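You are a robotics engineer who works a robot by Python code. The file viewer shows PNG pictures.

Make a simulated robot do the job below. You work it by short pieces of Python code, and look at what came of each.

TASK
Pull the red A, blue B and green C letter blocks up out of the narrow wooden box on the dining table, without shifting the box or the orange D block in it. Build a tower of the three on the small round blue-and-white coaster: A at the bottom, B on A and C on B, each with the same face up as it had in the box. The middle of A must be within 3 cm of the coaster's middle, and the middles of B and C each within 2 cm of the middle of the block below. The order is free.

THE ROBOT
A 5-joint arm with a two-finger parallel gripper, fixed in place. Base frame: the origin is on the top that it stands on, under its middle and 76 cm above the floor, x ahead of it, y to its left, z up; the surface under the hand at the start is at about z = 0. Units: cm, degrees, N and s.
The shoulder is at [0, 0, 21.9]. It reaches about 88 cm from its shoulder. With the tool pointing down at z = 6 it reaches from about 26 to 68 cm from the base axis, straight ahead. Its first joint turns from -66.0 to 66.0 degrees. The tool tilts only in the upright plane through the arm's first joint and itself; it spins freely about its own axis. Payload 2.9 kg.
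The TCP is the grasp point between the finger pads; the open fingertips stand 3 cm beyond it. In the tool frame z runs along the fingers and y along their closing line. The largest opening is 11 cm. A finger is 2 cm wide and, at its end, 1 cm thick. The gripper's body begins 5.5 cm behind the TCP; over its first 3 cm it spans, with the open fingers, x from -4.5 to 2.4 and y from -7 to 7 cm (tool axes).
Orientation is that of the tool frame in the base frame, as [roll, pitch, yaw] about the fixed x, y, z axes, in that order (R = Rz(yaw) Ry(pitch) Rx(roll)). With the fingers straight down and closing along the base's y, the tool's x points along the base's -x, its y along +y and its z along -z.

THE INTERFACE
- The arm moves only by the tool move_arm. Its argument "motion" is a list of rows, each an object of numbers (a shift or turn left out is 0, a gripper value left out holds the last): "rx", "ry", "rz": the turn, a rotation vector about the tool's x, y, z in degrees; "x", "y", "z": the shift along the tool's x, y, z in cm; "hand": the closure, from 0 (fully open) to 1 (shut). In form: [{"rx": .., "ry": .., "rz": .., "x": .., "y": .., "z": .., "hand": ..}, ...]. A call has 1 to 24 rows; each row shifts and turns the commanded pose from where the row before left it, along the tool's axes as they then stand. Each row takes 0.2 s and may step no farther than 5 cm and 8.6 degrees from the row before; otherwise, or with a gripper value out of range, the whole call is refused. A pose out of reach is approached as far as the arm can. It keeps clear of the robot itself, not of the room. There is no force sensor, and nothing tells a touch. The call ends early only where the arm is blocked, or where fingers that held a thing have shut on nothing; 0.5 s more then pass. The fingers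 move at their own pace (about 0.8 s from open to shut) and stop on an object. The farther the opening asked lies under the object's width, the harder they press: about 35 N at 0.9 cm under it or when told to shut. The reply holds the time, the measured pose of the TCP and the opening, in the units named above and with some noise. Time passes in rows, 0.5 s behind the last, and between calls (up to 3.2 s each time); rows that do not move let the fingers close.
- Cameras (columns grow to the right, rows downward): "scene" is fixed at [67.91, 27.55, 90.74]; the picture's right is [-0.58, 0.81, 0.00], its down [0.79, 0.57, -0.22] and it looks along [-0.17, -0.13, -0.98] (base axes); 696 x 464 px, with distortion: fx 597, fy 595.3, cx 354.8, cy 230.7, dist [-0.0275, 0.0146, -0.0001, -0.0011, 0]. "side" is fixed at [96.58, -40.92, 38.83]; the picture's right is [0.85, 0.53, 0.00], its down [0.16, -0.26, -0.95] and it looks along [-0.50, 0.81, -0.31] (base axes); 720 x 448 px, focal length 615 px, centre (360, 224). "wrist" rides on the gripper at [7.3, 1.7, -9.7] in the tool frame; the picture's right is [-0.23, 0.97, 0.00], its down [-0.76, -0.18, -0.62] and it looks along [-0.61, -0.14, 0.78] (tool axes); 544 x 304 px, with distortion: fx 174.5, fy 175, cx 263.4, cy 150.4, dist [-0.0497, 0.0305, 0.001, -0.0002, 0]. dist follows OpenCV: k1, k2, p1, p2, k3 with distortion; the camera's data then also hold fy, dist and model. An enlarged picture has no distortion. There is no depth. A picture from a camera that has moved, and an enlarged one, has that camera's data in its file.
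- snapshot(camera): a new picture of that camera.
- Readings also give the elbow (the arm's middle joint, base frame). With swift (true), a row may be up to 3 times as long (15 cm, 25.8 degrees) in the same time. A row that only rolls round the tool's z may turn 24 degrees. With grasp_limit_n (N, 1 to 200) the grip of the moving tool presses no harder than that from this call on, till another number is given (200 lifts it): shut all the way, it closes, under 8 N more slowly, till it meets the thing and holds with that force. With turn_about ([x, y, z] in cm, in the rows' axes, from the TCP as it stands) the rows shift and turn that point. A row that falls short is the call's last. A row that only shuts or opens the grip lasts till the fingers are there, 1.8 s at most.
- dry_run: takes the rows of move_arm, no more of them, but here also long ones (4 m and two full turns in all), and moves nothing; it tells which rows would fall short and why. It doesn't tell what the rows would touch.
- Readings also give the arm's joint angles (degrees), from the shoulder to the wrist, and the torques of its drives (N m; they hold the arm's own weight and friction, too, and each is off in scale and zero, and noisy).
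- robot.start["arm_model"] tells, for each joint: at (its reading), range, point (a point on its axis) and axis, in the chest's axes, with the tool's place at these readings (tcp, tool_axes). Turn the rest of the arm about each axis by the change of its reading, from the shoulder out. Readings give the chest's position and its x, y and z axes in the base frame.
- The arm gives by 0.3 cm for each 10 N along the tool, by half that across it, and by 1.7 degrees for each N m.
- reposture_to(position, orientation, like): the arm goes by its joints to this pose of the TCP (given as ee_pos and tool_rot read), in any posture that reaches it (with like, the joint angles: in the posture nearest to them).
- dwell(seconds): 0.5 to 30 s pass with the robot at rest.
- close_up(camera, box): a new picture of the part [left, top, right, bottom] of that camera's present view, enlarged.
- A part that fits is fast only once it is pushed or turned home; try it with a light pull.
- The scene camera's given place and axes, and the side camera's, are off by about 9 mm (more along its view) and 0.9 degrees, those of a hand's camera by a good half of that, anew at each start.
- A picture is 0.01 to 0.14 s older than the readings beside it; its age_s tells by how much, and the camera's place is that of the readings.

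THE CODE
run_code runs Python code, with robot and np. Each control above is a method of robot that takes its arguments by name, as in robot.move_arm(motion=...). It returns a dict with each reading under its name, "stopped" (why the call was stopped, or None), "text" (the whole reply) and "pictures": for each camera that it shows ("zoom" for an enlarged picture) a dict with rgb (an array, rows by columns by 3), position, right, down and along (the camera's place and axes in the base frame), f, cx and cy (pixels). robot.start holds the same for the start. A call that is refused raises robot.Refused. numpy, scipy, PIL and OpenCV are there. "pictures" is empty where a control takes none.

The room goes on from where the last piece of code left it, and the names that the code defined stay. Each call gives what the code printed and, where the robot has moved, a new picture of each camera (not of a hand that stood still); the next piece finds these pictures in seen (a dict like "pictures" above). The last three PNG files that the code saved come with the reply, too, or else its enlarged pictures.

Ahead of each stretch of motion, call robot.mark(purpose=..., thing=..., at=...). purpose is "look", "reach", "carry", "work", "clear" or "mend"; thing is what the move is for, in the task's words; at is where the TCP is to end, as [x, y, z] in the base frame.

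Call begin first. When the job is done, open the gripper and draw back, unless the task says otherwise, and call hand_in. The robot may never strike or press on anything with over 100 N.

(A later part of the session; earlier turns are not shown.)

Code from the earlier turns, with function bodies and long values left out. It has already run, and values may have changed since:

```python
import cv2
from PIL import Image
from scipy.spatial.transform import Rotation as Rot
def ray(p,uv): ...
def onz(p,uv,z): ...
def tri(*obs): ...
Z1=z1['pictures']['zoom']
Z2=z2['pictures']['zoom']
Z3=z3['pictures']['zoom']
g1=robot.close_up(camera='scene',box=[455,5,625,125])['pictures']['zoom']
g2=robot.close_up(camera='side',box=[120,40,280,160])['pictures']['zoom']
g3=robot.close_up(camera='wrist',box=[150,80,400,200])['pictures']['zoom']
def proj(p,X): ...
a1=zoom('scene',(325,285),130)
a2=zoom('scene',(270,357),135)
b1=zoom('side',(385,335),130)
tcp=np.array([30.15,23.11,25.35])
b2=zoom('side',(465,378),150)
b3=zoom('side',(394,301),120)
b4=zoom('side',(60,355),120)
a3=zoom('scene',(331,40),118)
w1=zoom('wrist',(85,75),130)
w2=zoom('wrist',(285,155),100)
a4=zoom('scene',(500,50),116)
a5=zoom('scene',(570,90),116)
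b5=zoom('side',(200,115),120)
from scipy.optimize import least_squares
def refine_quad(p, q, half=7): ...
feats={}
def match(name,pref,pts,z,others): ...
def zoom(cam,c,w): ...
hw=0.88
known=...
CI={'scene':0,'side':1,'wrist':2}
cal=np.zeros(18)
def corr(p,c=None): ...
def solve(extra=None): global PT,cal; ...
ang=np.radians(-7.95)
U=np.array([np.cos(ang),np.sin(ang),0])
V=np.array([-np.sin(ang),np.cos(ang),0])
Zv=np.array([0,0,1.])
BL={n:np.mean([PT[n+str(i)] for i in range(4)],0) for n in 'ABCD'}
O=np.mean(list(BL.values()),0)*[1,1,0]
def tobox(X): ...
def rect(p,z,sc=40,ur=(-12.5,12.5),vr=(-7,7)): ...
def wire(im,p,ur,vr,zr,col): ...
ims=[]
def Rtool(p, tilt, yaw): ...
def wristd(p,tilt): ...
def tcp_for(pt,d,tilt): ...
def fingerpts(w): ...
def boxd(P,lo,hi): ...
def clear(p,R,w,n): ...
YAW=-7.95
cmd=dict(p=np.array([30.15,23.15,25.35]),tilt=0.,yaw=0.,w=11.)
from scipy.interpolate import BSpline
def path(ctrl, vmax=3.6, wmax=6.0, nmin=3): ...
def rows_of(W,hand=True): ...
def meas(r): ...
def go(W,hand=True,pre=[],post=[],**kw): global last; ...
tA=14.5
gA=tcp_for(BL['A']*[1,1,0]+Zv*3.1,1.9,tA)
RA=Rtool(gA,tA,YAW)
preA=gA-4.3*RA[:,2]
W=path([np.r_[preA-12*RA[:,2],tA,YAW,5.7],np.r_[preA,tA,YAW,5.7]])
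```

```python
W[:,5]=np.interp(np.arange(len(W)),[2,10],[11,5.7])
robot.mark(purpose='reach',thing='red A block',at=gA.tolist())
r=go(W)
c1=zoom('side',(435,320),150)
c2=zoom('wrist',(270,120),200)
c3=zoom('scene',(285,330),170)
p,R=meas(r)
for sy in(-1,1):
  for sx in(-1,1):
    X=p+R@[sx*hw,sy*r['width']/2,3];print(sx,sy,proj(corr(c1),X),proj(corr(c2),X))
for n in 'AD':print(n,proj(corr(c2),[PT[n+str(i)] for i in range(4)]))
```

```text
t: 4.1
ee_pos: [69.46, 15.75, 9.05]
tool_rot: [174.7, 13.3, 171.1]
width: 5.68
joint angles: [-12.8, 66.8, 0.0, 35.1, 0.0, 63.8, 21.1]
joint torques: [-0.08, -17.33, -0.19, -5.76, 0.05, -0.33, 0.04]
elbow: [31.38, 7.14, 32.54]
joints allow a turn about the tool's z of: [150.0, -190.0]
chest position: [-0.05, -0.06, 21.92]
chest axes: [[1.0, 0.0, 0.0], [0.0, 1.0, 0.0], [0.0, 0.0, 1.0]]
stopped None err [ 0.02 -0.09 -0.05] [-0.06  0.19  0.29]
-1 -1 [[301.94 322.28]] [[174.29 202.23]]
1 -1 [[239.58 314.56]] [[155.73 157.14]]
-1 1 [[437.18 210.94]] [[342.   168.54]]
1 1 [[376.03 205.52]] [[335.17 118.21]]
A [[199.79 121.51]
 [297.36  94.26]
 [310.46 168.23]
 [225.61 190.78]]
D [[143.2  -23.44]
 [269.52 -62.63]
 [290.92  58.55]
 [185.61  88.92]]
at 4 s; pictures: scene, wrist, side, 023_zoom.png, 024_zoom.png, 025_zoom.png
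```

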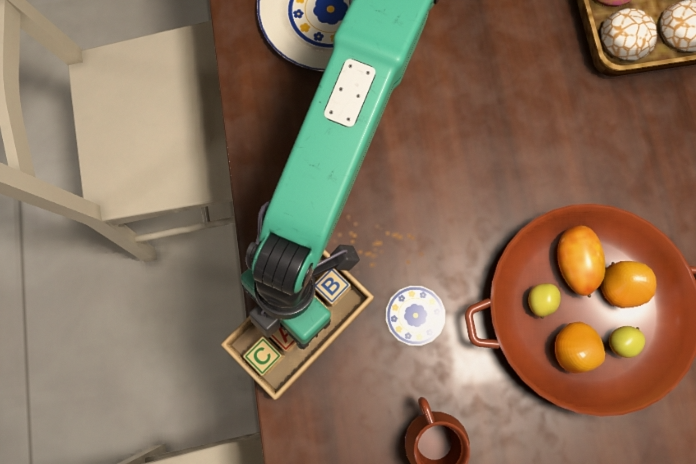

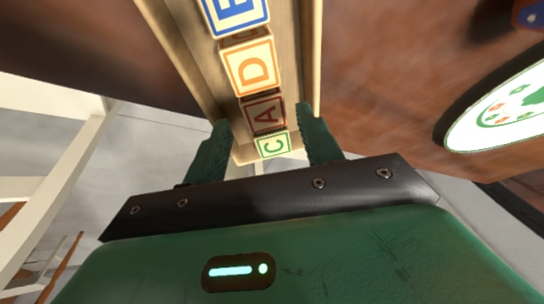

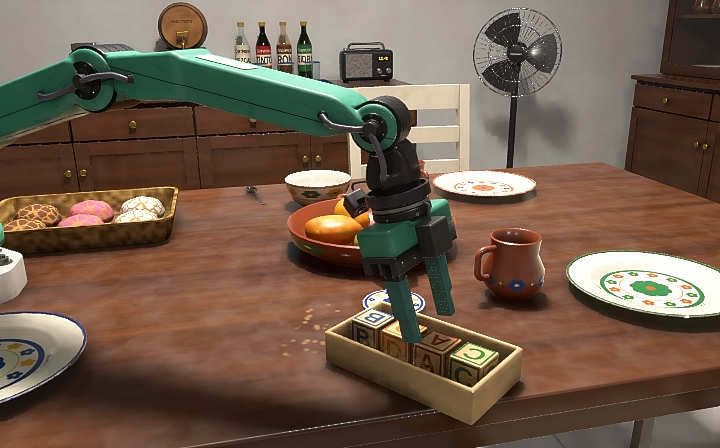

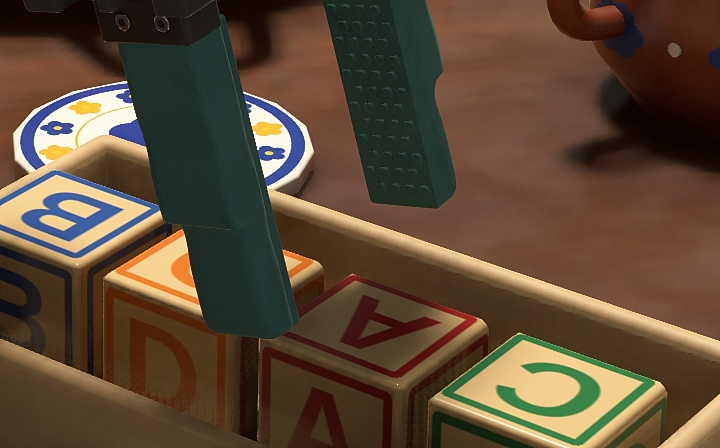

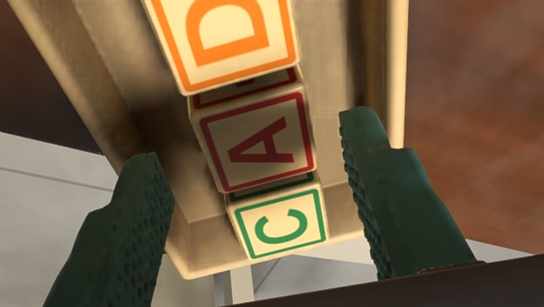

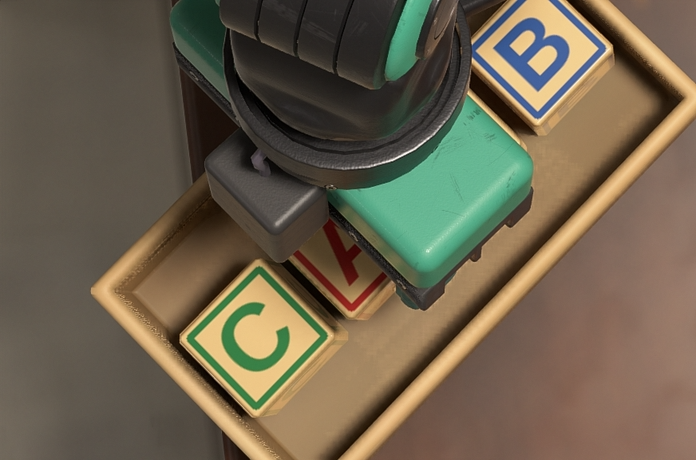

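```python
for i,uv in enumerate([(203,122),(299,95),(311,167),(227,189)]):feats['A%d'%i].append((c2,uv))
for i,uv in enumerate([(237,211),(315,192),(323,239),(253,257)]):feats['C%d'%i].append((c2,uv))
wd=r['width']/2
known+=[(p+R@[-hw,-wd,3],[(c1,(299,319))]),(p+R@[-hw,wd,3],[(c1,(437,208))]),(p+R@[hw,wd,3],[(c1,(372,202)),(c2,(339,111))]),(p+R@[hw,-wd,3],[(c2,(155,152))])]
solve()
def ontoolx(pic,uv,x,p,R):
    o,d=ray(corr(pic),uv);o=R.T@(o-p);d=R.T@d;return o+d*(x-o[0])/d[0]
for uv in[(339,111),(372,110),(391,148),(413,149),(475,260),(155,152),(128,160),(110,204),(89,213)]:print(uv,ontoolx(c2,uv,.9,p,R))
for uv in[(437,208),(455,192),(435,88),(442,70),(427,0)]:print(uv,ontoolx(c1,uv,-.85,p,R))
BL={n:np.mean([PT[n+str(i)] for i in range(4)],0) for n in 'ABCD'}
O=np.mean(list(BL.values()),0)*[1,1,0]
```

```text
cost 26.03146328617298 232 max 2.2363629948851935
[[-0.25 -0.47  1.46 -0.49 -0.83 -0.26]
 [ 0.21  0.25  0.68  0.05 -0.33  0.59]
 [-0.02  0.67 -0.17  0.22 -0.01  0.03]]
sd A0 [0.05 0.04 0.05]
B [61.98 17.43  4.56] [-8.44 -8.9 ] 3.299915418900699 3.3307066105409717
D [66.52 16.8   4.56] [-8.31 -7.85] 3.319997187348416 3.2995029237414384
A [71.08 16.17  4.56] [-8.35 -7.89] 3.3014163615870213 3.291970318658668
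C [75.63 15.53  4.56] [-8.31 -8.  ] 3.302445092499432 3.2834624920564925
co0 [58.01 29.65  0.63]
pl0 [ 24.82 -10.64   0.57]
cr0 [55.56 20.02  0.01]
cr1 [52.47 18.72 -0.01]
sc0 [32.51 18.49 31.79]
sc1 [32.51 20.57 31.79]
sc3 [32.52 27.68 31.78]
[('scene', array([ 5.55, -0.95])), ('side', array([-0.1 , -2.08])), ('wrist', array([ 1.74, -1.94]))]
[('wrist', array([ 3.48, -1.56]))]
[('scene', array([-0.66, -6.73])), ('side', array([-0.04,  1.61])), ('wrist', array([-0.58, -3.34]))]
[('side', array([-0.19,  0.98])), ('wrist', array([-1.61,  1.  ]))]
[('side', array([-1.18, -0.6 ]))]
[('side', array([-4.1 , -0.29]))]
[('side', array([0.01, 0.43])), ('wrist', array([-2.86,  4.66]))]
[('wrist', array([2.03, 2.65]))]
(339, 111) [0.9  2.96 3.23]
(372, 110) [0.9  3.87 2.82]
(391, 148) [0.9  3.87 0.43]
(413, 149) [0.9  4.35 0.17]
(475, 260) [ 0.9   4.33 -3.99]
(155, 152) [ 0.9  -2.93  3.18]
(128, 160) [ 0.9  -3.82  3.03]
(110, 204) [ 0.9  -3.78  0.51]
(89, 213) [ 0.9  -4.34  0.26]
(437, 208) [-0.85  3.02  3.1 ]
(455, 192) [-0.85  3.85  3.07]
(435, 88) [-0.85  4.    0.43]
(442, 70) [-0.85  4.43  0.15]
(427, 0) [-0.85  4.47 -1.63]
at 4 s; pictures: none, as the robot has not moved
```

```python
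gA=tcp_for(BL['A']*[1,1,0]+Zv*3.15+V*.15,1.9,tA);RA=Rtool(gA,tA,YAW);print(gA,clear(gA,RA,5.7,'A'))
robot.mark(purpose='reach',thing='red A block',at=gA.tolist())
r=go(path([np.r_[gA,tA,YAW,5.7]],vmax=1.3),hand=False)
c1=zoom('side',(435,350),170)
c2=zoom('wrist',(270,120),200)
```

```text
[70.63 16.21  4.99] (array([0.57, 0.87, 0.51, 0.69, 5.77, 0.9 ]), (np.float64(-1.4635341012302128), np.float64(1.2295892256598382)))
t: 5.6
ee_pos: [70.56, 16.23, 4.91]
tool_rot: [174.7, 13.4, 171.1]
width: 5.68
joint angles: [-12.9, 74.4, 0.0, 27.0, 0.0, 64.3, 21.2]
joint torques: [-0.37, -16.66, -0.12, -5.73, 0.0, -0.33, 0.09]
elbow: [32.59, 7.57, 28.27]
joints allow a turn about the tool's z of: [150.0, -190.0]
chest position: [-0.05, -0.06, 21.92]
chest axes: [[1.0, 0.0, 0.0], [0.0, 1.0, 0.0], [0.0, 0.0, 1.0]]
stopped None err [-0.07  0.02 -0.08] [-0.1   0.09  0.29]
at 6 s; pictures: scene, wrist, side, 028_zoom.png, 029_zoom.png
```

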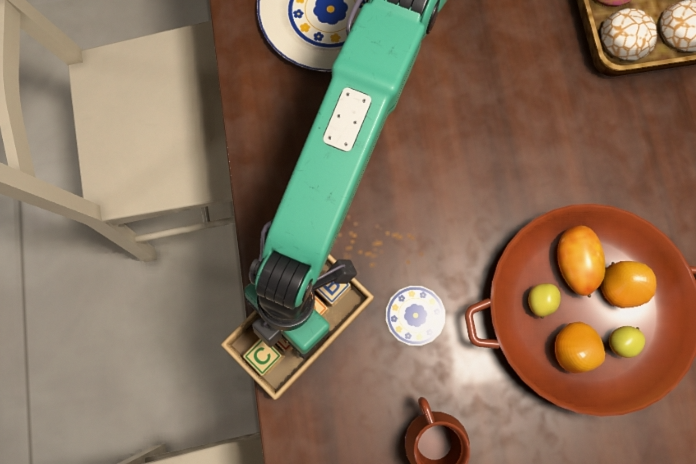

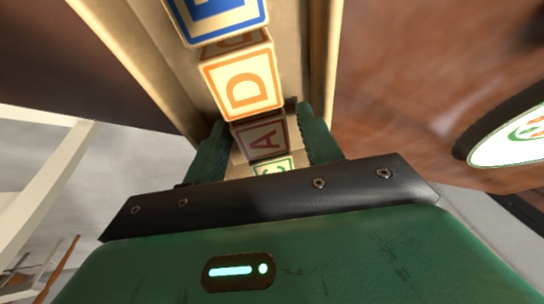

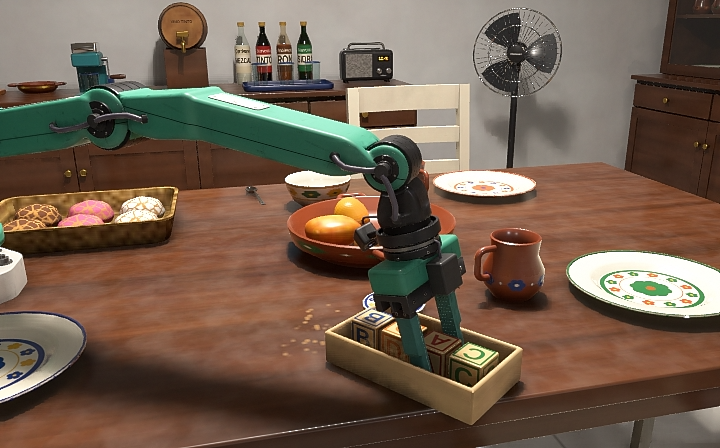

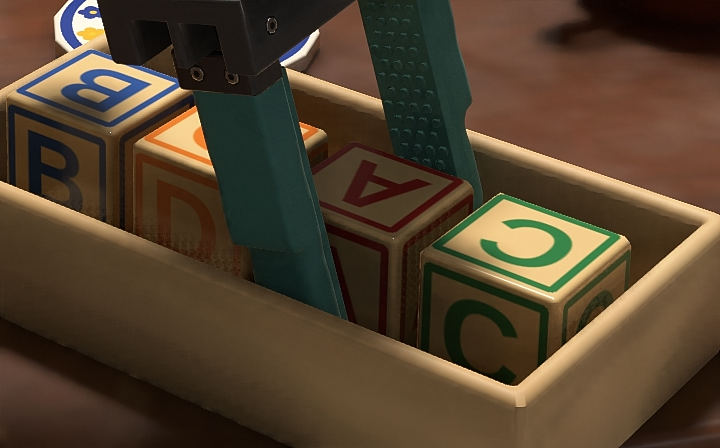

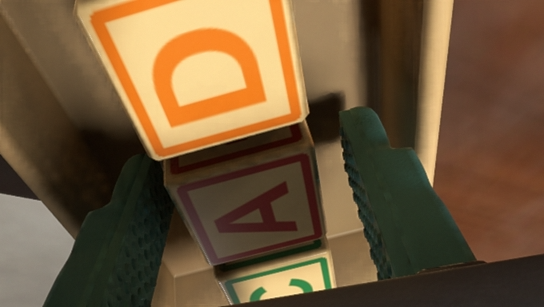

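```python
r=robot.move_arm(motion=[{'hand':1.0}],grasp_limit_n=15);print(r['text'])
c1=zoom('side',(435,350),170)
c2=zoom('wrist',(270,120),200)
```

```text
t: 7.1
ee_pos: [70.56, 16.24, 4.91]
tool_rot: [174.7, 13.4, 171.1]
width: 3.98
joint angles: [-12.9, 74.4, 0.0, 27.0, 0.0, 64.2, 21.2]
joint torques: [0.02, -16.94, 0.07, -5.8, 0.03, -0.19, 0.02]
elbow: [32.59, 7.57, 28.27]
joints allow a turn about the tool's z of: [150.0, -190.0]
chest position: [-0.05, -0.06, 21.92]
chest axes: [[1.0, 0.0, 0.0], [0.0, 1.0, 0.0], [0.0, 0.0, 1.0]]
at 7 s; pictures: scene, wrist, side, 032_zoom.png, 033_zoom.png
```

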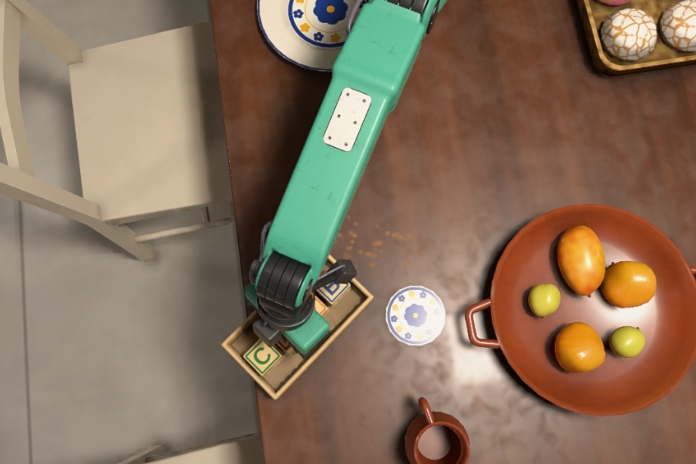

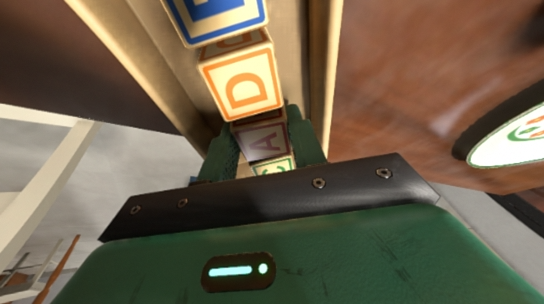

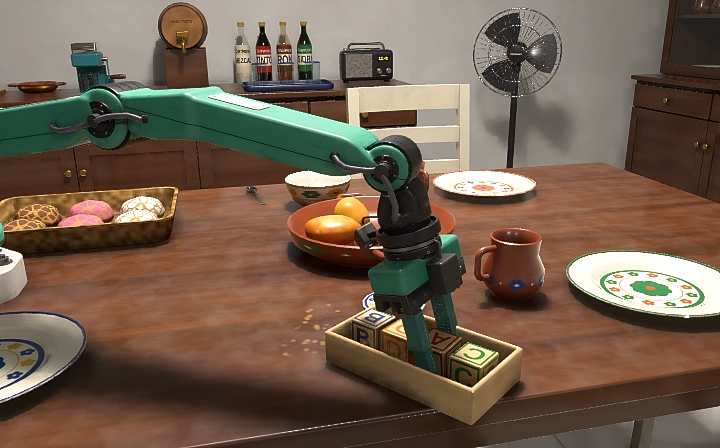

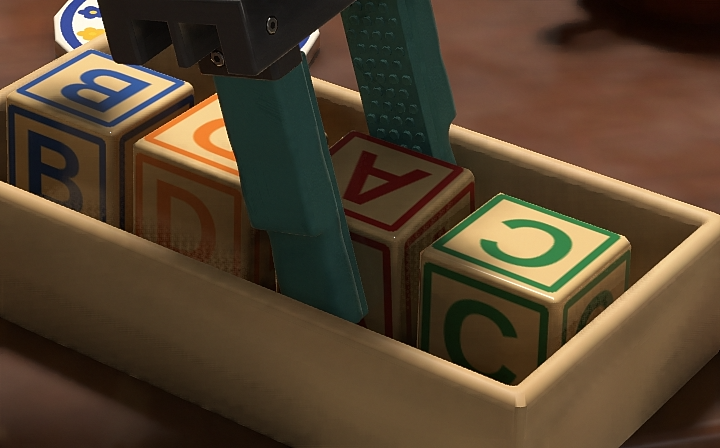

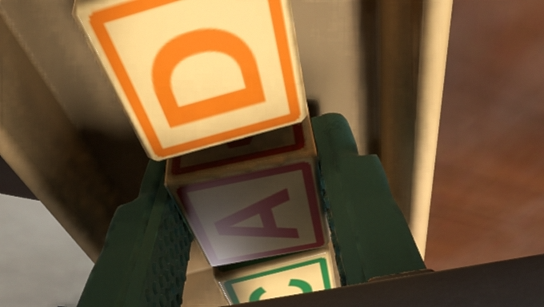

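```python
h=1.65
TOP=np.array([[-h,-h,2],[-h,h,2],[h,h,2],[h,-h,2]])
def fitblock(obs,c0,yaw0):
    def res(v):
        Rb=Rot.from_euler('xyz',v[3:],degrees=True).as_matrix()
        return np.concatenate([proj(corr(p),v[:3]+Rb@(TOP[i] if np.isscalar(i) else np.array(i)))[0]-uv for p,i,uv in obs])
    o=least_squares(res,np.r_[c0,0,0,yaw0]);print('block',o.x,'res',np.abs(o.fun).max().round(1));return o.x[:3],Rot.from_euler('xyz',o.x[3:],degrees=True).as_matrix()
def inhand(c,Rb,r):
    p,R=meas(r);ch=R.T@(c-p);up=R.T@Rb[:,2];tl=np.degrees(np.arctan2(-up[0],-up[2]));print('in hand',ch,up,'tilt',tl,'roll',np.degrees(np.arcsin(up[1])));return ch,tl
c,Rb=fitblock([(c2,0,(181,190)),(c2,1,(306,164)),(c2,2,(321,243)),(c2,3,(215,261)),(c1,1,(354,134)),(c1,2,(459,168)),(c1,3,(391,227))],BL['A']-[0,0,2],YAW)
ch,tl=inhand(c,Rb,r)
CO=PT['co0'].copy();YC=np.degrees(np.arctan2(CO[1],CO[0]))
ch[1]=0;plA=CO+[0,0,2]-Rtool(CO,tl,YC)@ch;print(plA,YC)
W1=np.array([np.r_[gA+[0,0,z],tA,YAW,0] for z in(.3,1.0,2.0,3.2,4.6)])
sv=dict(cmd);cmd.update(p=W1[-1,:3])
def path(ctrl,vmax=3.6,wmax=6.,nmin=3,v0=0.,v1=0.,start=None):
    C=np.vstack([np.r_[cmd['p'],cmd['tilt'],cmd['yaw'],cmd['w']] if start is None else start,np.array(ctrl,float)]);k=min(2,len(C)-1)
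    kn=np.r_[[0]*k,np.linspace(0,1,len(C)-k+1),[1]*k];S=BSpline(kn,C,k)(np.linspace(0,1,600))
    d=np.diff(S,axis=0);L=np.r_[0,np.cumsum(np.maximum(np.linalg.norm(d[:,:3],axis=1)/vmax,np.linalg.norm(d[:,3:5],axis=1)/wmax)+1e-9)]
    f=lambda t:np.minimum(1,np.minimum(v0+t/.26,v1+(1-t)/.26))
    n=max(nmin,int(np.ceil(L[-1]/f(np.linspace(0,1,200)).mean())));v=f((np.arange(n)+.5)/n);s_=np.cumsum(v)/v.sum()*L[-1]
    return np.array([np.interp(s_,L,S[:,i]) for i in range(6)]).T
cmd.update(sv)
W=np.vstack([W1,path([np.r_[gA+[0,0,8.5],tA,YAW,0],np.r_[plA+[0,0,8.5],tl,YC,0],np.r_[plA+[0,0,1.2],tl,YC,0]],vmax=3,v0=.45,start=W1[-1])]);print(W)
print(robot.dry_run(motion=rows_of(W,False))['text'])
```

```text
block [71.11 16.34  2.78  4.82 -0.27 -8.01] res 2.4
in hand [-0.02 -0.02  2.2 ] [-0.23  0.01 -0.97] tilt 13.15751580347199 roll 0.33436408474712337
[57.54 29.41  4.77] 27.073104568962304
[[70.63 16.21  5.29 14.5  -7.95  0.  ]
 [70.63 16.21  5.99 14.5  -7.95  0.  ]
 [70.63 16.21  6.99 14.5  -7.95  0.  ]
 [70.63 16.21  8.19 14.5  -7.95  0.  ]
 [70.63 16.21  9.59 14.5  -7.95  0.  ]
 [70.2  16.65 11.33 14.46 -6.79  0.  ]
 [68.43 18.43 12.77 14.27 -2.05  0.  ]
 [66.4  20.48 13.27 14.07  3.39  0.  ]
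 [64.33 22.57 13.38 13.85  8.91  0.  ]
 [62.27 24.65 13.18 13.64 14.43  0.  ]
 [60.28 26.65 12.41 13.44 19.75  0.  ]
 [58.62 28.33 10.7  13.27 24.2   0.  ]
 [57.73 29.23  8.21 13.18 26.58  0.  ]
 [57.55 29.4   6.53 13.16 27.05  0.  ]
 [57.54 29.41  5.97 13.16 27.07  0.  ]]
every row is in reach
at 7 s; pictures: scene, wrist, side
```

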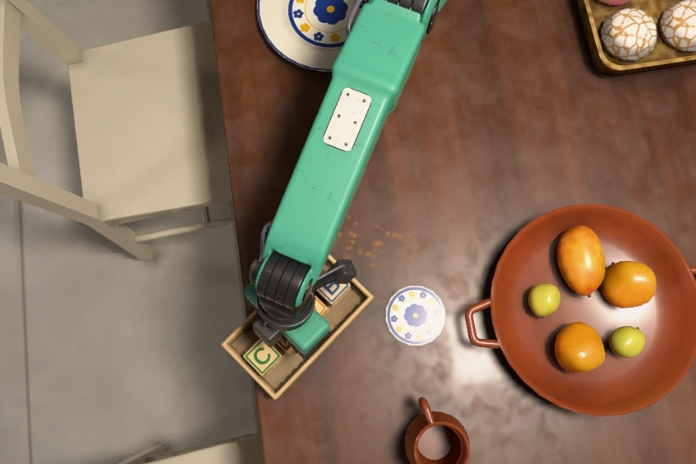

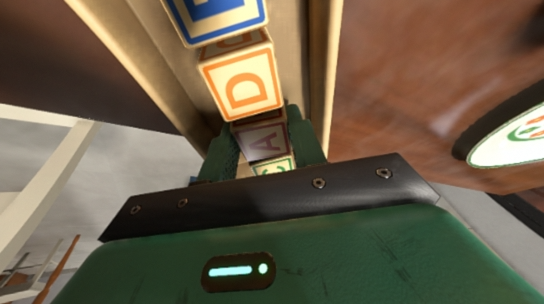

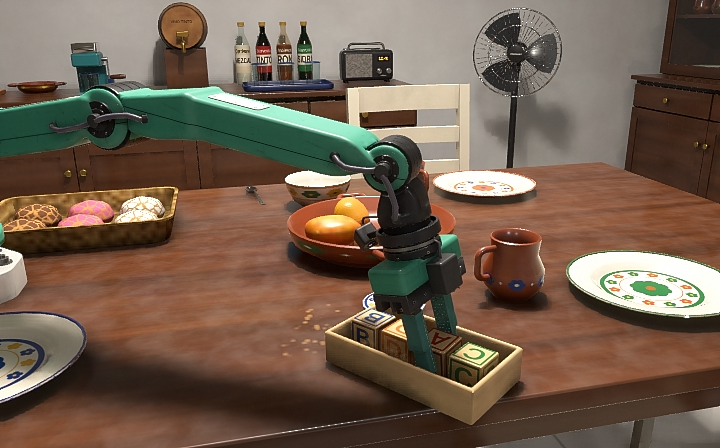

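```python
robot.mark(purpose='carry',thing='red A block',at=plA.tolist())
r=go(W,hand=False)
c1=zoom('side',(394,285),130)
c2=zoom('wrist',(270,120),200)
p,R=meas(r);Rb=Rot.from_euler('z',YC,degrees=True).as_matrix()
print(proj(corr(c1),p+R@ch+TOP@Rb.T),proj(corr(c2),p+R@ch+TOP@Rb.T))
```

```text
t: 10.8
ee_pos: [57.49, 29.42, 5.92]
tool_rot: [180.0, 13.2, -153.0]
width: 3.94
joint angles: [-27.1, 53.2, 0.0, 66.6, 0.0, 46.9, 0.0]
joint torques: [0.02, -15.81, 0.02, -5.17, 0.02, -0.29, 0.09]
elbow: [25.92, 13.16, 39.83]
joints allow a turn about the tool's z of: [170.0, -170.0]
chest position: [-0.05, -0.06, 21.92]
chest axes: [[1.0, 0.0, 0.0], [0.0, 1.0, 0.0], [0.0, 0.0, 1.0]]
stopped None err [-0.05  0.01 -0.05] [ 0.02 -0.04 -0.07]
[[289.36 158.27]
 [295.99 108.91]
 [424.52 111.57]
 [422.63 161.19]] [[180.28 192.71]
 [308.04 166.72]
 [322.75 245.76]
 [216.92 264.61]]
at 11 s; pictures: scene, wrist, side, 038_zoom.png, 039_zoom.png
```

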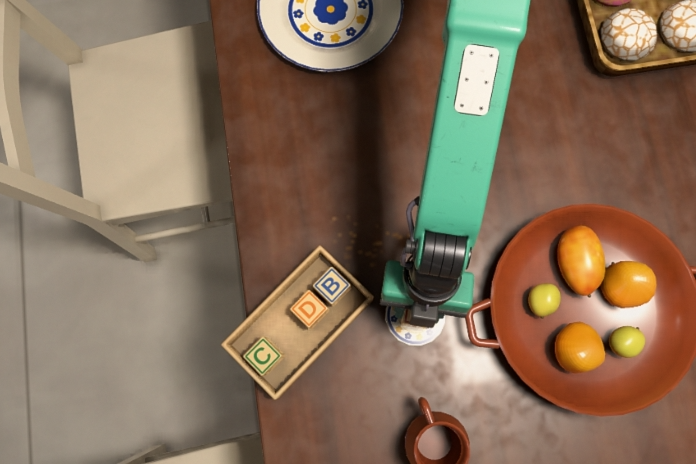

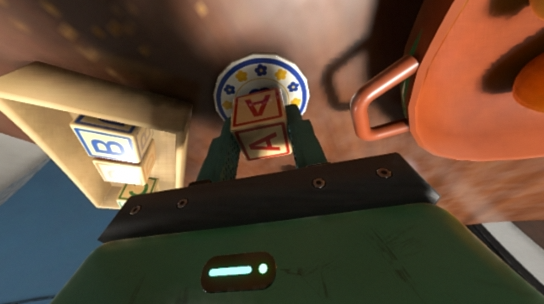

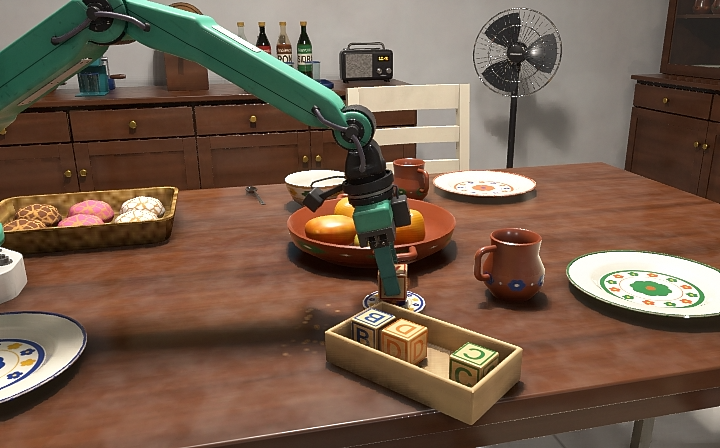

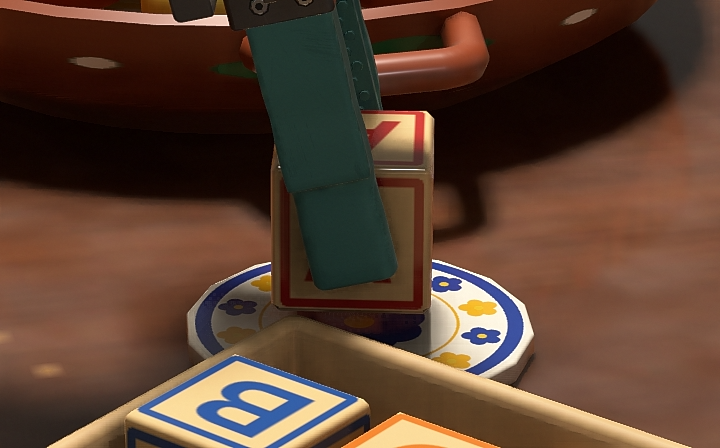

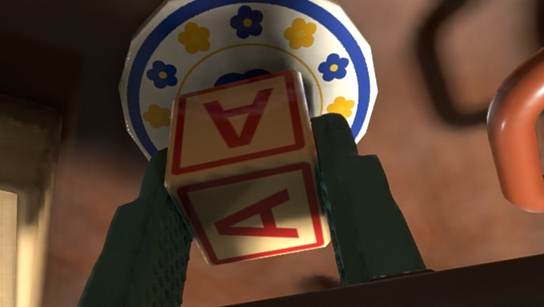

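```python
r=go(path([np.r_[plA,tl,YC,0]],vmax=.6),hand=False)
assert r['stopped'] is None
robot.mark(purpose='clear',thing='red A block',at=(plA+[0,0,4]).tolist())
r=robot.move_arm(motion=[{'hand':1-5.7/11}]);print(r['width']);cmd['w']=5.7
assert r['width']>5.3
gB=BL['B']*[1,1,0]+Zv*4.9;preB=gB+[0,0,4]
W1=np.array([np.r_[plA+[0,0,z],tl,YC,5.7] for z in(.5,1.7,3.4)])
W=np.vstack([W1,path([np.r_[plA+[0,0,7.5],tl,YC,5.7],np.r_[gB+[0,0,8],0,YAW,5.7],np.r_[preB,0,YAW,5.7]],vmax=3,v0=.6,start=W1[-1])]);print(W)
robot.mark(purpose='reach',thing='blue B block',at=gB.tolist())
r=go(W,hand=False)
c1=zoom('side',(394,305),160)
c2=zoom('wrist',(270,120),200)
print(proj(corr(c2),[PT['B%d'%i] for i in range(4)]))
```

```text
t: 12.1
ee_pos: [57.42, 29.4, 4.7]
tool_rot: [180.0, 13.2, -153.0]
width: 3.94
joint angles: [-27.1, 54.5, 0.0, 66.4, 0.0, 45.9, 0.1]
joint torques: [0.15, -15.24, -0.23, -4.79, -0.02, -0.25, 0.01]
elbow: [26.09, 13.49, 39.4]
joints allow a turn about the tool's z of: [170.0, -170.0]
chest position: [-0.05, -0.06, 21.92]
chest axes: [[1.0, 0.0, 0.0], [0.0, 1.0, 0.0], [0.0, 0.0, 1.0]]
stopped None err [-0.12 -0.01 -0.07] [ 0.02 -0.04 -0.07]
5.64
[[57.54 29.41  5.27 13.16 27.07  5.7 ]
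 [57.54 29.41  6.47 13.16 27.07  5.7 ]
 [57.54 29.41  8.17 13.16 27.07  5.7 ]
 [57.75 28.85 10.33 12.54 25.42  5.7 ]
 [58.4  27.09 11.81 10.6  20.27  5.7 ]
 [59.07 25.29 12.37  8.63 15.03  5.7 ]
 [59.73 23.5  12.58  6.67  9.79  5.7 ]
 [60.39 21.71 12.58  4.7   4.55  5.7 ]
 [61.06 19.92 12.26  2.73 -0.69  5.7 ]
 [61.72 18.13 11.12  0.76 -5.93  5.7 ]
 [61.96 17.47  9.5   0.04 -7.84  5.7 ]
 [61.98 17.43  8.9   0.   -7.95  5.7 ]]
t: 15.5
ee_pos: [62.05, 17.44, 8.92]
tool_rot: [-180.0, 0.0, 172.2]
width: 5.64
joint angles: [-15.7, 60.3, 0.0, 46.8, 0.0, 72.7, 23.5]
joint torques: [0.33, -15.71, -0.13, -5.9, 0.01, -0.09, 0.0]
elbow: [29.87, 8.38, 35.86]
joints allow a turn about the tool's z of: [140.0, -190.0]
chest position: [-0.05, -0.06, 21.92]
chest axes: [[1.0, 0.0, 0.0], [0.0, 1.0, 0.0], [0.0, 0.0, 1.0]]
stopped None err [0.07 0.01 0.02] [-0.    0.    0.15]
[[191.35 102.97]
 [294.55  82.9 ]
 [309.39 171.59]
 [218.98 189.46]]
at 16 s; pictures: scene, wrist, side, 044_zoom.png, 045_zoom.png
```

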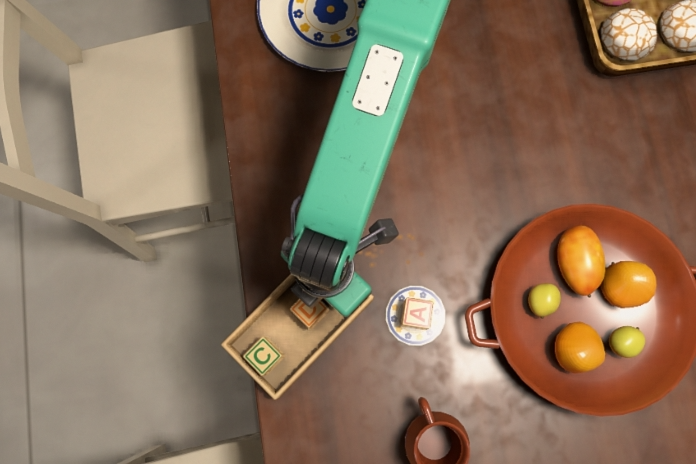

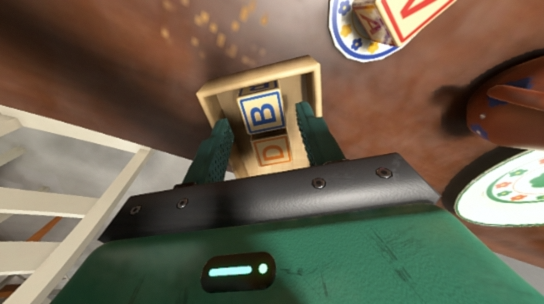

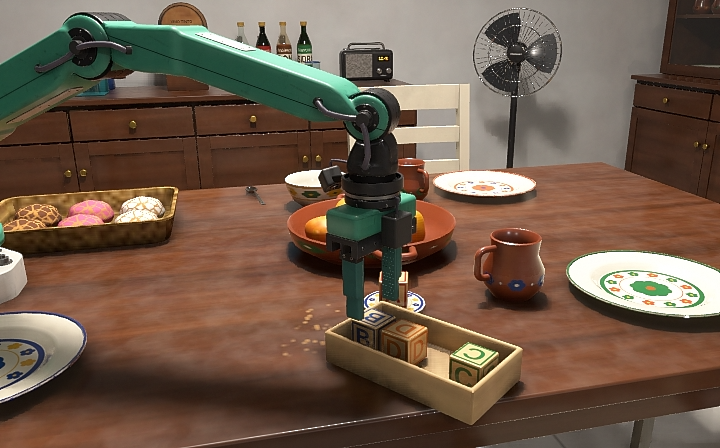

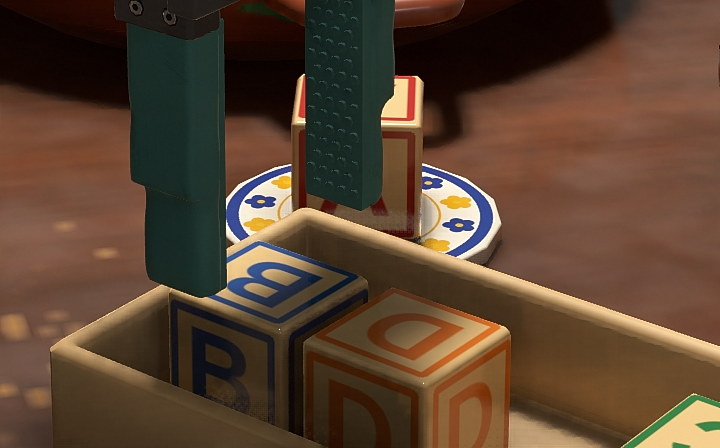

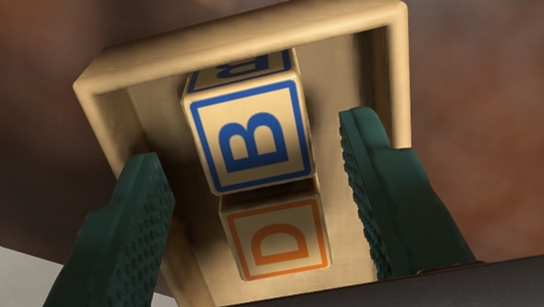

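```python
cA=zoom('scene',(416,315),116)
robot.mark(purpose='reach',thing='blue B block',at=gB.tolist())
r=go(path([np.r_[gB,0,YAW,5.7]],vmax=1.3),hand=False)
assert r['stopped'] is None and abs(r['ee_pos'][2]-gB[2])<.25
r=robot.move_arm(motion=[{'hand':1.0}],grasp_limit_n=15);print(r['text'])
c1=zoom('side',(394,305),160)
c2=zoom('wrist',(270,120),200)
print(proj(corr(c2),[PT['B%d'%i] for i in range(4)]))
```

```text
t: 17.1
ee_pos: [61.86, 17.45, 4.86]
tool_rot: [179.8, 0.1, 172.1]
width: 5.64
joint angles: [-15.7, 62.8, 0.0, 49.0, 0.0, 68.1, 23.5]
joint torques: [-0.07, -16.03, -0.1, -5.18, 0.02, -0.06, 0.05]
elbow: [30.25, 8.72, 34.94]
joints allow a turn about the tool's z of: [140.0, -190.0]
chest position: [-0.05, -0.06, 21.92]
chest axes: [[1.0, 0.0, 0.0], [0.0, 1.0, 0.0], [0.0, 0.0, 1.0]]
stopped None err [-0.12  0.02 -0.04] [ 0.18 -0.13  0.05]
t: 18.4
ee_pos: [61.85, 17.45, 4.83]
tool_rot: [179.9, 0.1, 172.1]
width: 3.96
joint angles: [-15.7, 62.8, 0.0, 49.0, 0.0, 68.1, 23.5]
joint torques: [0.15, -16.24, 0.02, -5.25, -0.01, -0.04, 0.03]
elbow: [30.25, 8.72, 34.94]
joints allow a turn about the tool's z of: [140.0, -190.0]
chest position: [-0.05, -0.06, 21.92]
chest axes: [[1.0, 0.0, 0.0], [0.0, 1.0, 0.0], [0.0, 0.0, 1.0]]
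[[175.75 161.76]
 [306.3  138.03]
 [322.94 239.  ]
 [211.96 258.72]]
at 18 s; pictures: scene, wrist, side, 047_zoom.png, 050_zoom.png, 051_zoom.png
```

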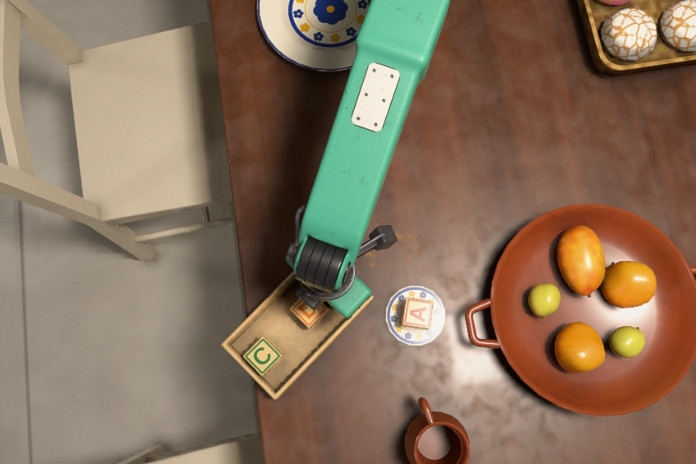

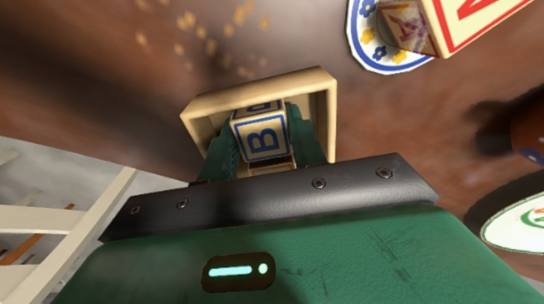

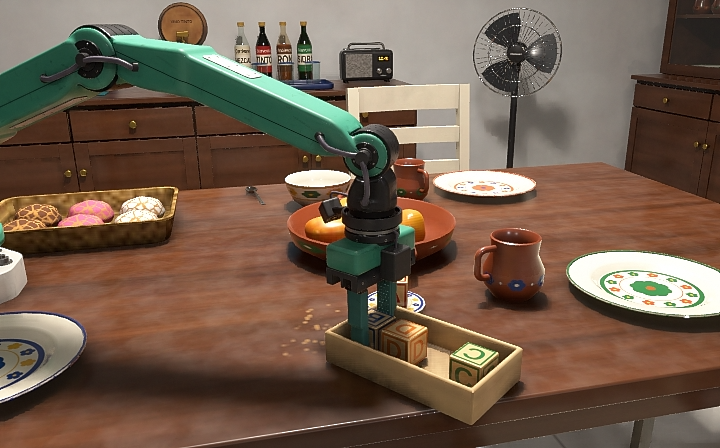

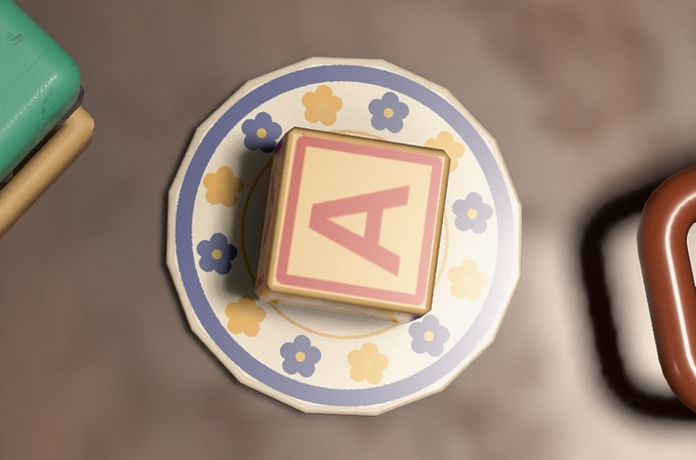

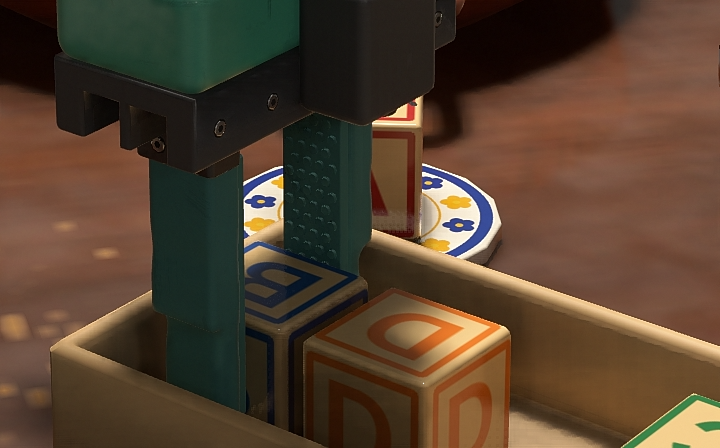

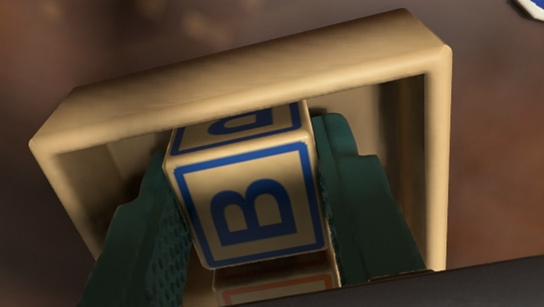

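```python
qa=np.array([onz(corr(cA),uv,4.6) for uv in[(301,140),(438,161),(420,300),(281,280)]]);posA=qa.mean(0);u=qa[2]+qa[3]-qa[0]-qa[1];print(posA,np.degrees(np.arctan2(u[1],u[0])))
ch,_=inhand(BL['B']-[0,0,2],np.eye(3),r);ch[1]=0
plB=posA+[0,0,2]-Rtool(CO,0,YC)@ch;print(plB)
W1=np.array([np.r_[gB+[0,0,z],0,YAW,0] for z in(.3,1.0,2.0,3.2,4.6)])
W=np.vstack([W1,path([np.r_[gB+[0,0,8.5],0,YAW,0],np.r_[plB+[0,0,4.5],0,YC,0],np.r_[plB+[0,0,1.0],0,YC,0]],vmax=3,v0=.45,start=W1[-1])]);print(W)
print(robot.dry_run(motion=rows_of(W,False))['text'])
robot.mark(purpose='carry',thing='blue B block',at=plB.tolist())
r=go(W,hand=False)
c1=zoom('side',(394,275),140)
c2=zoom('wrist',(270,120),200)
```

```text
[57.94 29.64  4.6 ] 27.093425584992392
in hand [-0.12 -0.    2.27] [-0.  0. -1.] tilt 0.10000015230859391 roll 0.0999998476911749
[57.83 29.59  8.87]
[[61.98 17.43  5.2   0.   -7.95  0.  ]
 [61.98 17.43  5.9   0.   -7.95  0.  ]
 [61.98 17.43  6.9   0.   -7.95  0.  ]
 [61.98 17.43  8.1   0.   -7.95  0.  ]
 [61.98 17.43  9.5   0.   -7.95  0.  ]
 [61.85 17.81 11.2   0.   -6.86  0.  ]
 [61.25 19.55 12.74  0.   -1.84  0.  ]
 [60.62 21.41 13.25  0.    3.5   0.  ]
 [59.99 23.26 13.38  0.    8.83  0.  ]
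 [59.36 25.11 13.31  0.   14.17  0.  ]
 [58.72 26.96 12.97  0.   19.5   0.  ]
 [58.09 28.81 11.93  0.   24.83  0.  ]
 [57.84 29.54 10.44  0.   26.95  0.  ]
 [57.83 29.59  9.87  0.   27.07  0.  ]]
every row is in reach
t: 21.9
ee_pos: [57.92, 29.56, 9.92]
tool_rot: [-180.0, 0.0, -152.9]
width: 3.96
joint angles: [-27.1, 61.9, 0.0, 42.1, 0.0, 76.1, 0.2]
joint torques: [0.2, -16.92, -0.04, -5.56, 0.03, -0.08, 0.09]
elbow: [28.1, 14.53, 35.47]
joints allow a turn about the tool's z of: [170.0, -170.0]
chest position: [-0.05, -0.06, 21.92]
chest axes: [[1.0, 0.0, 0.0], [0.0, 1.0, 0.0], [0.0, 0.0, 1.0]]
stopped None err [ 0.09 -0.03  0.05] [-0.   -0.    0.03]
at 22 s; pictures: scene, wrist, side, 055_zoom.png, 056_zoom.png
```

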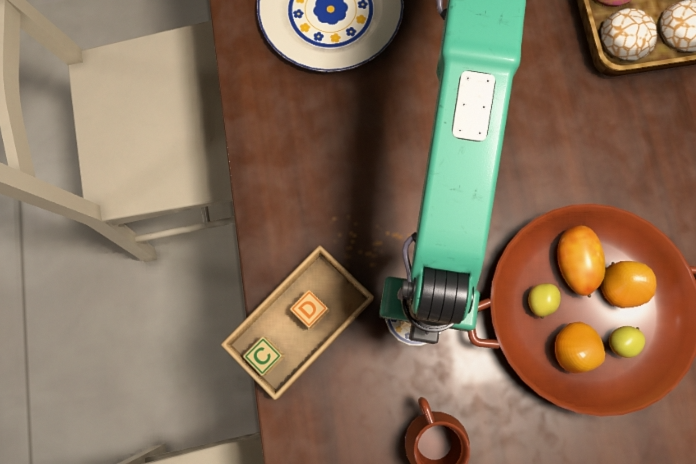

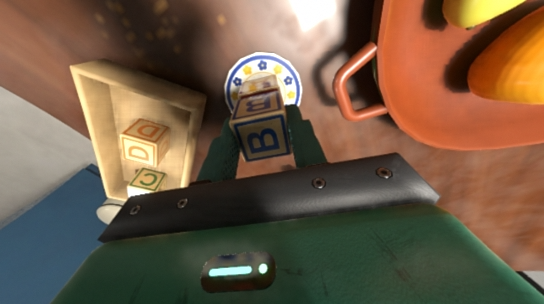

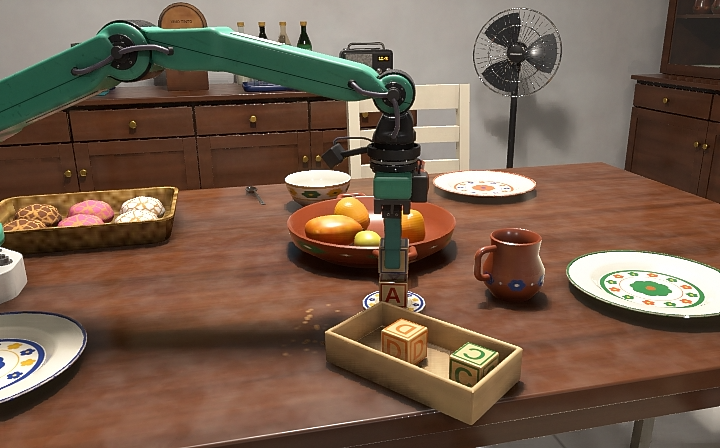

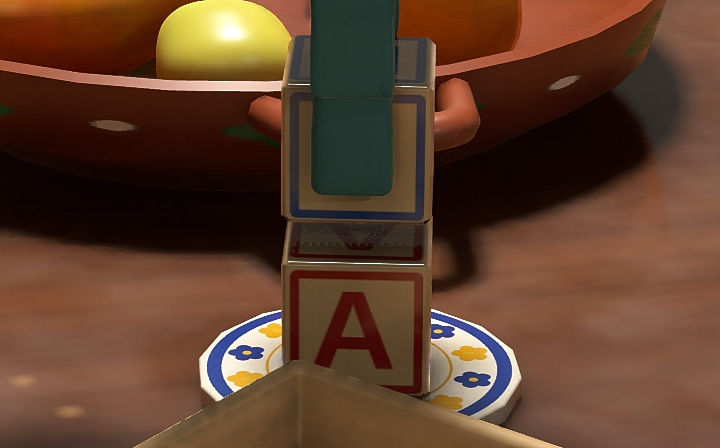

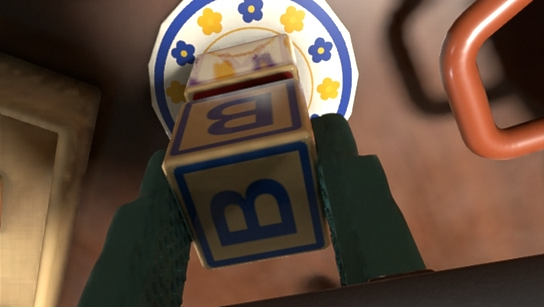

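```python
for tC in(25.5,):
 for zc in(3.2,3.5,3.7):
  for w_ in(5.4,5.7):
   for dv in(0.05,.2):
    pt=BL['C']*[1,1,0]+Zv*zc+V*dv+U*0.0;p=tcp_for(pt,1.9,tC);R=Rtool(p,tC,YAW)
    print(tC,zc,w_,dv,p,round(wristd(p,tC),2),round(wristd(p+[0,0,5],tC),2),*clear(p,R,w_,'C'))
```

```text
25.5 3.2 5.4 0.05 [74.83 15.41  4.91] 67.76 68.03 [0.39 0.55 0.37 0.87 1.04 0.62] (np.float64(-2.0091634878487943), np.float64(1.3602085858950819))
25.5 3.2 5.4 0.2 [74.86 15.56  4.91] 67.81 68.08 [0.24 0.7  0.51 0.72 1.04 0.62] (np.float64(-2.0085663675804613), np.float64(1.3600348729116298))
25.5 3.2 5.7 0.05 [74.83 15.41  4.91] 67.76 68.03 [0.54 0.7  0.22 0.73 1.04 0.6 ] (np.float64(-2.0091634878487836), np.float64(1.36020858589508))
25.5 3.2 5.7 0.2 [74.86 15.56  4.91] 67.81 68.08 [0.39 0.85 0.36 0.57 1.04 0.6 ] (np.float64(-2.0085663675804595), np.float64(1.3600348729116316))
25.5 3.5 5.4 0.05 [74.83 15.41  5.21] 67.77 68.06 [0.39 0.6  0.42 0.87 1.04 0.92] (np.float64(-1.8469247623603664), np.float64(1.3602085858950819))
25.5 3.5 5.4 0.2 [74.86 15.56  5.21] 67.82 68.11 [0.24 0.75 0.56 0.72 1.04 0.92] (np.float64(-1.8464334939132536), np.float64(1.3600348729116298))
25.5 3.5 5.7 0.05 [74.83 15.41  5.21] 67.77 68.06 [0.54 0.75 0.27 0.73 1.04 0.9 ] (np.float64(-1.8469247623603557), np.float64(1.36020858589508))
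25.5 3.5 5.7 0.2 [74.86 15.56  5.21] 67.82 68.11 [0.39 0.9  0.41 0.57 1.04 0.9 ] (np.float64(-1.8464334939132518), np.float64(1.3600348729116316))
25.5 3.7 5.4 0.05 [74.83 15.41  5.41] 67.77 68.08 [0.39 0.63 0.52 0.87 1.04 1.12] (np.float64(-1.765805399616152), np.float64(1.3602085858950819))
25.5 3.7 5.4 0.2 [74.86 15.56  5.41] 67.82 68.13 [0.24 0.78 0.64 0.72 1.04 1.12] (np.float64(-1.765367057079649), np.float64(1.3600348729116298))
25.5 3.7 5.7 0.05 [74.83 15.41  5.41] 67.77 68.08 [0.54 0.78 0.4  0.73 1.04 1.1 ] (np.float64(-1.7658053996161414), np.float64(1.36020858589508))
25.5 3.7 5.7 0.2 [74.86 15.56  5.41] 67.82 68.13 [0.39 0.93 0.5  0.57 1.04 1.1 ] (np.float64(-1.7653670570796471), np.float64(1.3600348729116316))
at 22 s; pictures: none, as the robot has not moved
```

```python
plB=plB-[0,0,.04]
r=go(path([np.r_[plB,0,YC,0]],vmax=.6),hand=False)
assert r['stopped'] is None
robot.mark(purpose='clear',thing='blue B block',at=(plB+[0,0,4]).tolist())
r=robot.move_arm(motion=[{'hand':1-5.7/11}]);print(r['width']);cmd['w']=5.7
assert r['width']>5.3
tC=26.7;gC=tcp_for(BL['C']*[1,1,0]+Zv*3.6+V*.15+U*.05,1.9,tC);RC=Rtool(gC,tC,YAW);print(gC,wristd(gC+[0,0,5],tC),clear(gC,RC,5.7,'C'))
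preC=gC-4.2*RC[:,2]
W1=np.array([np.r_[plB+[0,0,z],0,YC,5.7] for z in(.5,1.7,3.4)])
W=np.vstack([W1,path([np.r_[plB+[0,0,6.5],0,YC,5.7],np.r_[gC-10*RC[:,2],tC,YAW,5.7],np.r_[preC,tC,YAW,5.7]],vmax=3,v0=.6,start=W1[-1])]);print(W,[round(wristd(w[:3],w[3]),1) for w in W])
d=robot.dry_run(motion=rows_of(W,False))['text'];print(d);assert 'every row' in d
robot.mark(purpose='reach',thing='green C block',at=gC.tolist())
r=go(W,hand=False)
cB=zoom('scene',(416,315),116)
c1=zoom('side',(440,330),200)
c2=zoom('wrist',(270,120),200)
print(proj(corr(c2),[PT['C%d'%i] for i in range(4)]))
```

```text
t: 22.8
ee_pos: [57.79, 29.39, 8.86]
tool_rot: [-180.0, 0.0, -153.1]
width: 3.96
joint angles: [-27.1, 62.1, 0.0, 43.4, 0.0, 74.5, 0.1]
joint torques: [-0.32, -16.13, -0.17, -5.03, 0.02, -0.06, -0.01]
elbow: [28.3, 14.18, 35.04]
joints allow a turn about the tool's z of: [170.0, -170.0]
chest position: [-0.05, -0.06, 21.92]
chest axes: [[1.0, 0.0, 0.0], [0.0, 1.0, 0.0], [0.0, 0.0, 1.0]]
stopped None err [-0.04 -0.2   0.03] [-0.   -0.   -0.17]
5.66
[74.86 15.5   5.3 ] 67.71794448104072 (array([0.42, 0.86, 0.37, 0.62, 0.98, 0.96]), (np.float64(-1.829332401355134), np.float64(1.4215342289231838)))
[[57.83 29.59  9.33  0.   27.07  5.7 ]
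 [57.83 29.59 10.53  0.   27.07  5.7 ]
 [57.83 29.59 12.23  0.   27.07  5.7 ]
 [58.56 28.71 13.92  1.56 25.03  5.7 ]
 [60.16 26.82 14.65  4.92 20.61  5.7 ]
 [61.75 24.93 14.85  8.29 16.2   5.7 ]
 [63.35 23.04 14.84 11.66 11.78  5.7 ]
 [64.95 21.14 14.69 15.03  7.36  5.7 ]
 [66.65 19.27 14.34 18.4   2.94  5.7 ]
 [68.51 17.45 13.64 21.75 -1.46  5.7 ]
 [70.45 15.92 12.39 24.67 -5.29  5.7 ]
 [72.02 15.17 10.71 26.3  -7.42  5.7 ]
 [72.79 15.08  9.48 26.68 -7.92  5.7 ]
 [73.02 15.11  9.05 26.7  -7.95  5.7 ]] [np.float64(65.4), np.float64(65.5), np.float64(65.8), np.float64(65.8), np.float64(65.4), np.float64(65.0), np.float64(64.6), np.float64(64.3), np.float64(64.1), np.float64(64.1), np.float64(64.4), np.float64(65.1), np.float64(65.5), np.float64(65.7)]
every row is in reach
t: 26.5
ee_pos: [72.85, 15.24, 9.12]
tool_rot: [169.3, 24.5, 167.5]
width: 5.66
joint angles: [-11.8, 64.8, 0.0, 41.5, 0.0, 47.1, 22.0]
joint torques: [0.59, -16.39, 0.14, -6.18, 0.07, -0.55, -0.03]
elbow: [31.21, 6.61, 33.94]
joints allow a turn about the tool's z of: [150.0, -190.0]
chest position: [-0.05, -0.06, 21.92]
chest axes: [[1.0, 0.0, 0.0], [0.0, 1.0, 0.0], [0.0, 0.0, 1.0]]
stopped None err [-0.17  0.13  0.07] [ 0.15  0.13 -0.04]
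[[200.53 122.35]
 [293.06  89.31]
 [304.34 148.4 ]
 [224.92 176.69]]
at 27 s; pictures: scene, wrist, side, 062_zoom.png, 063_zoom.png, 064_zoom.png
```

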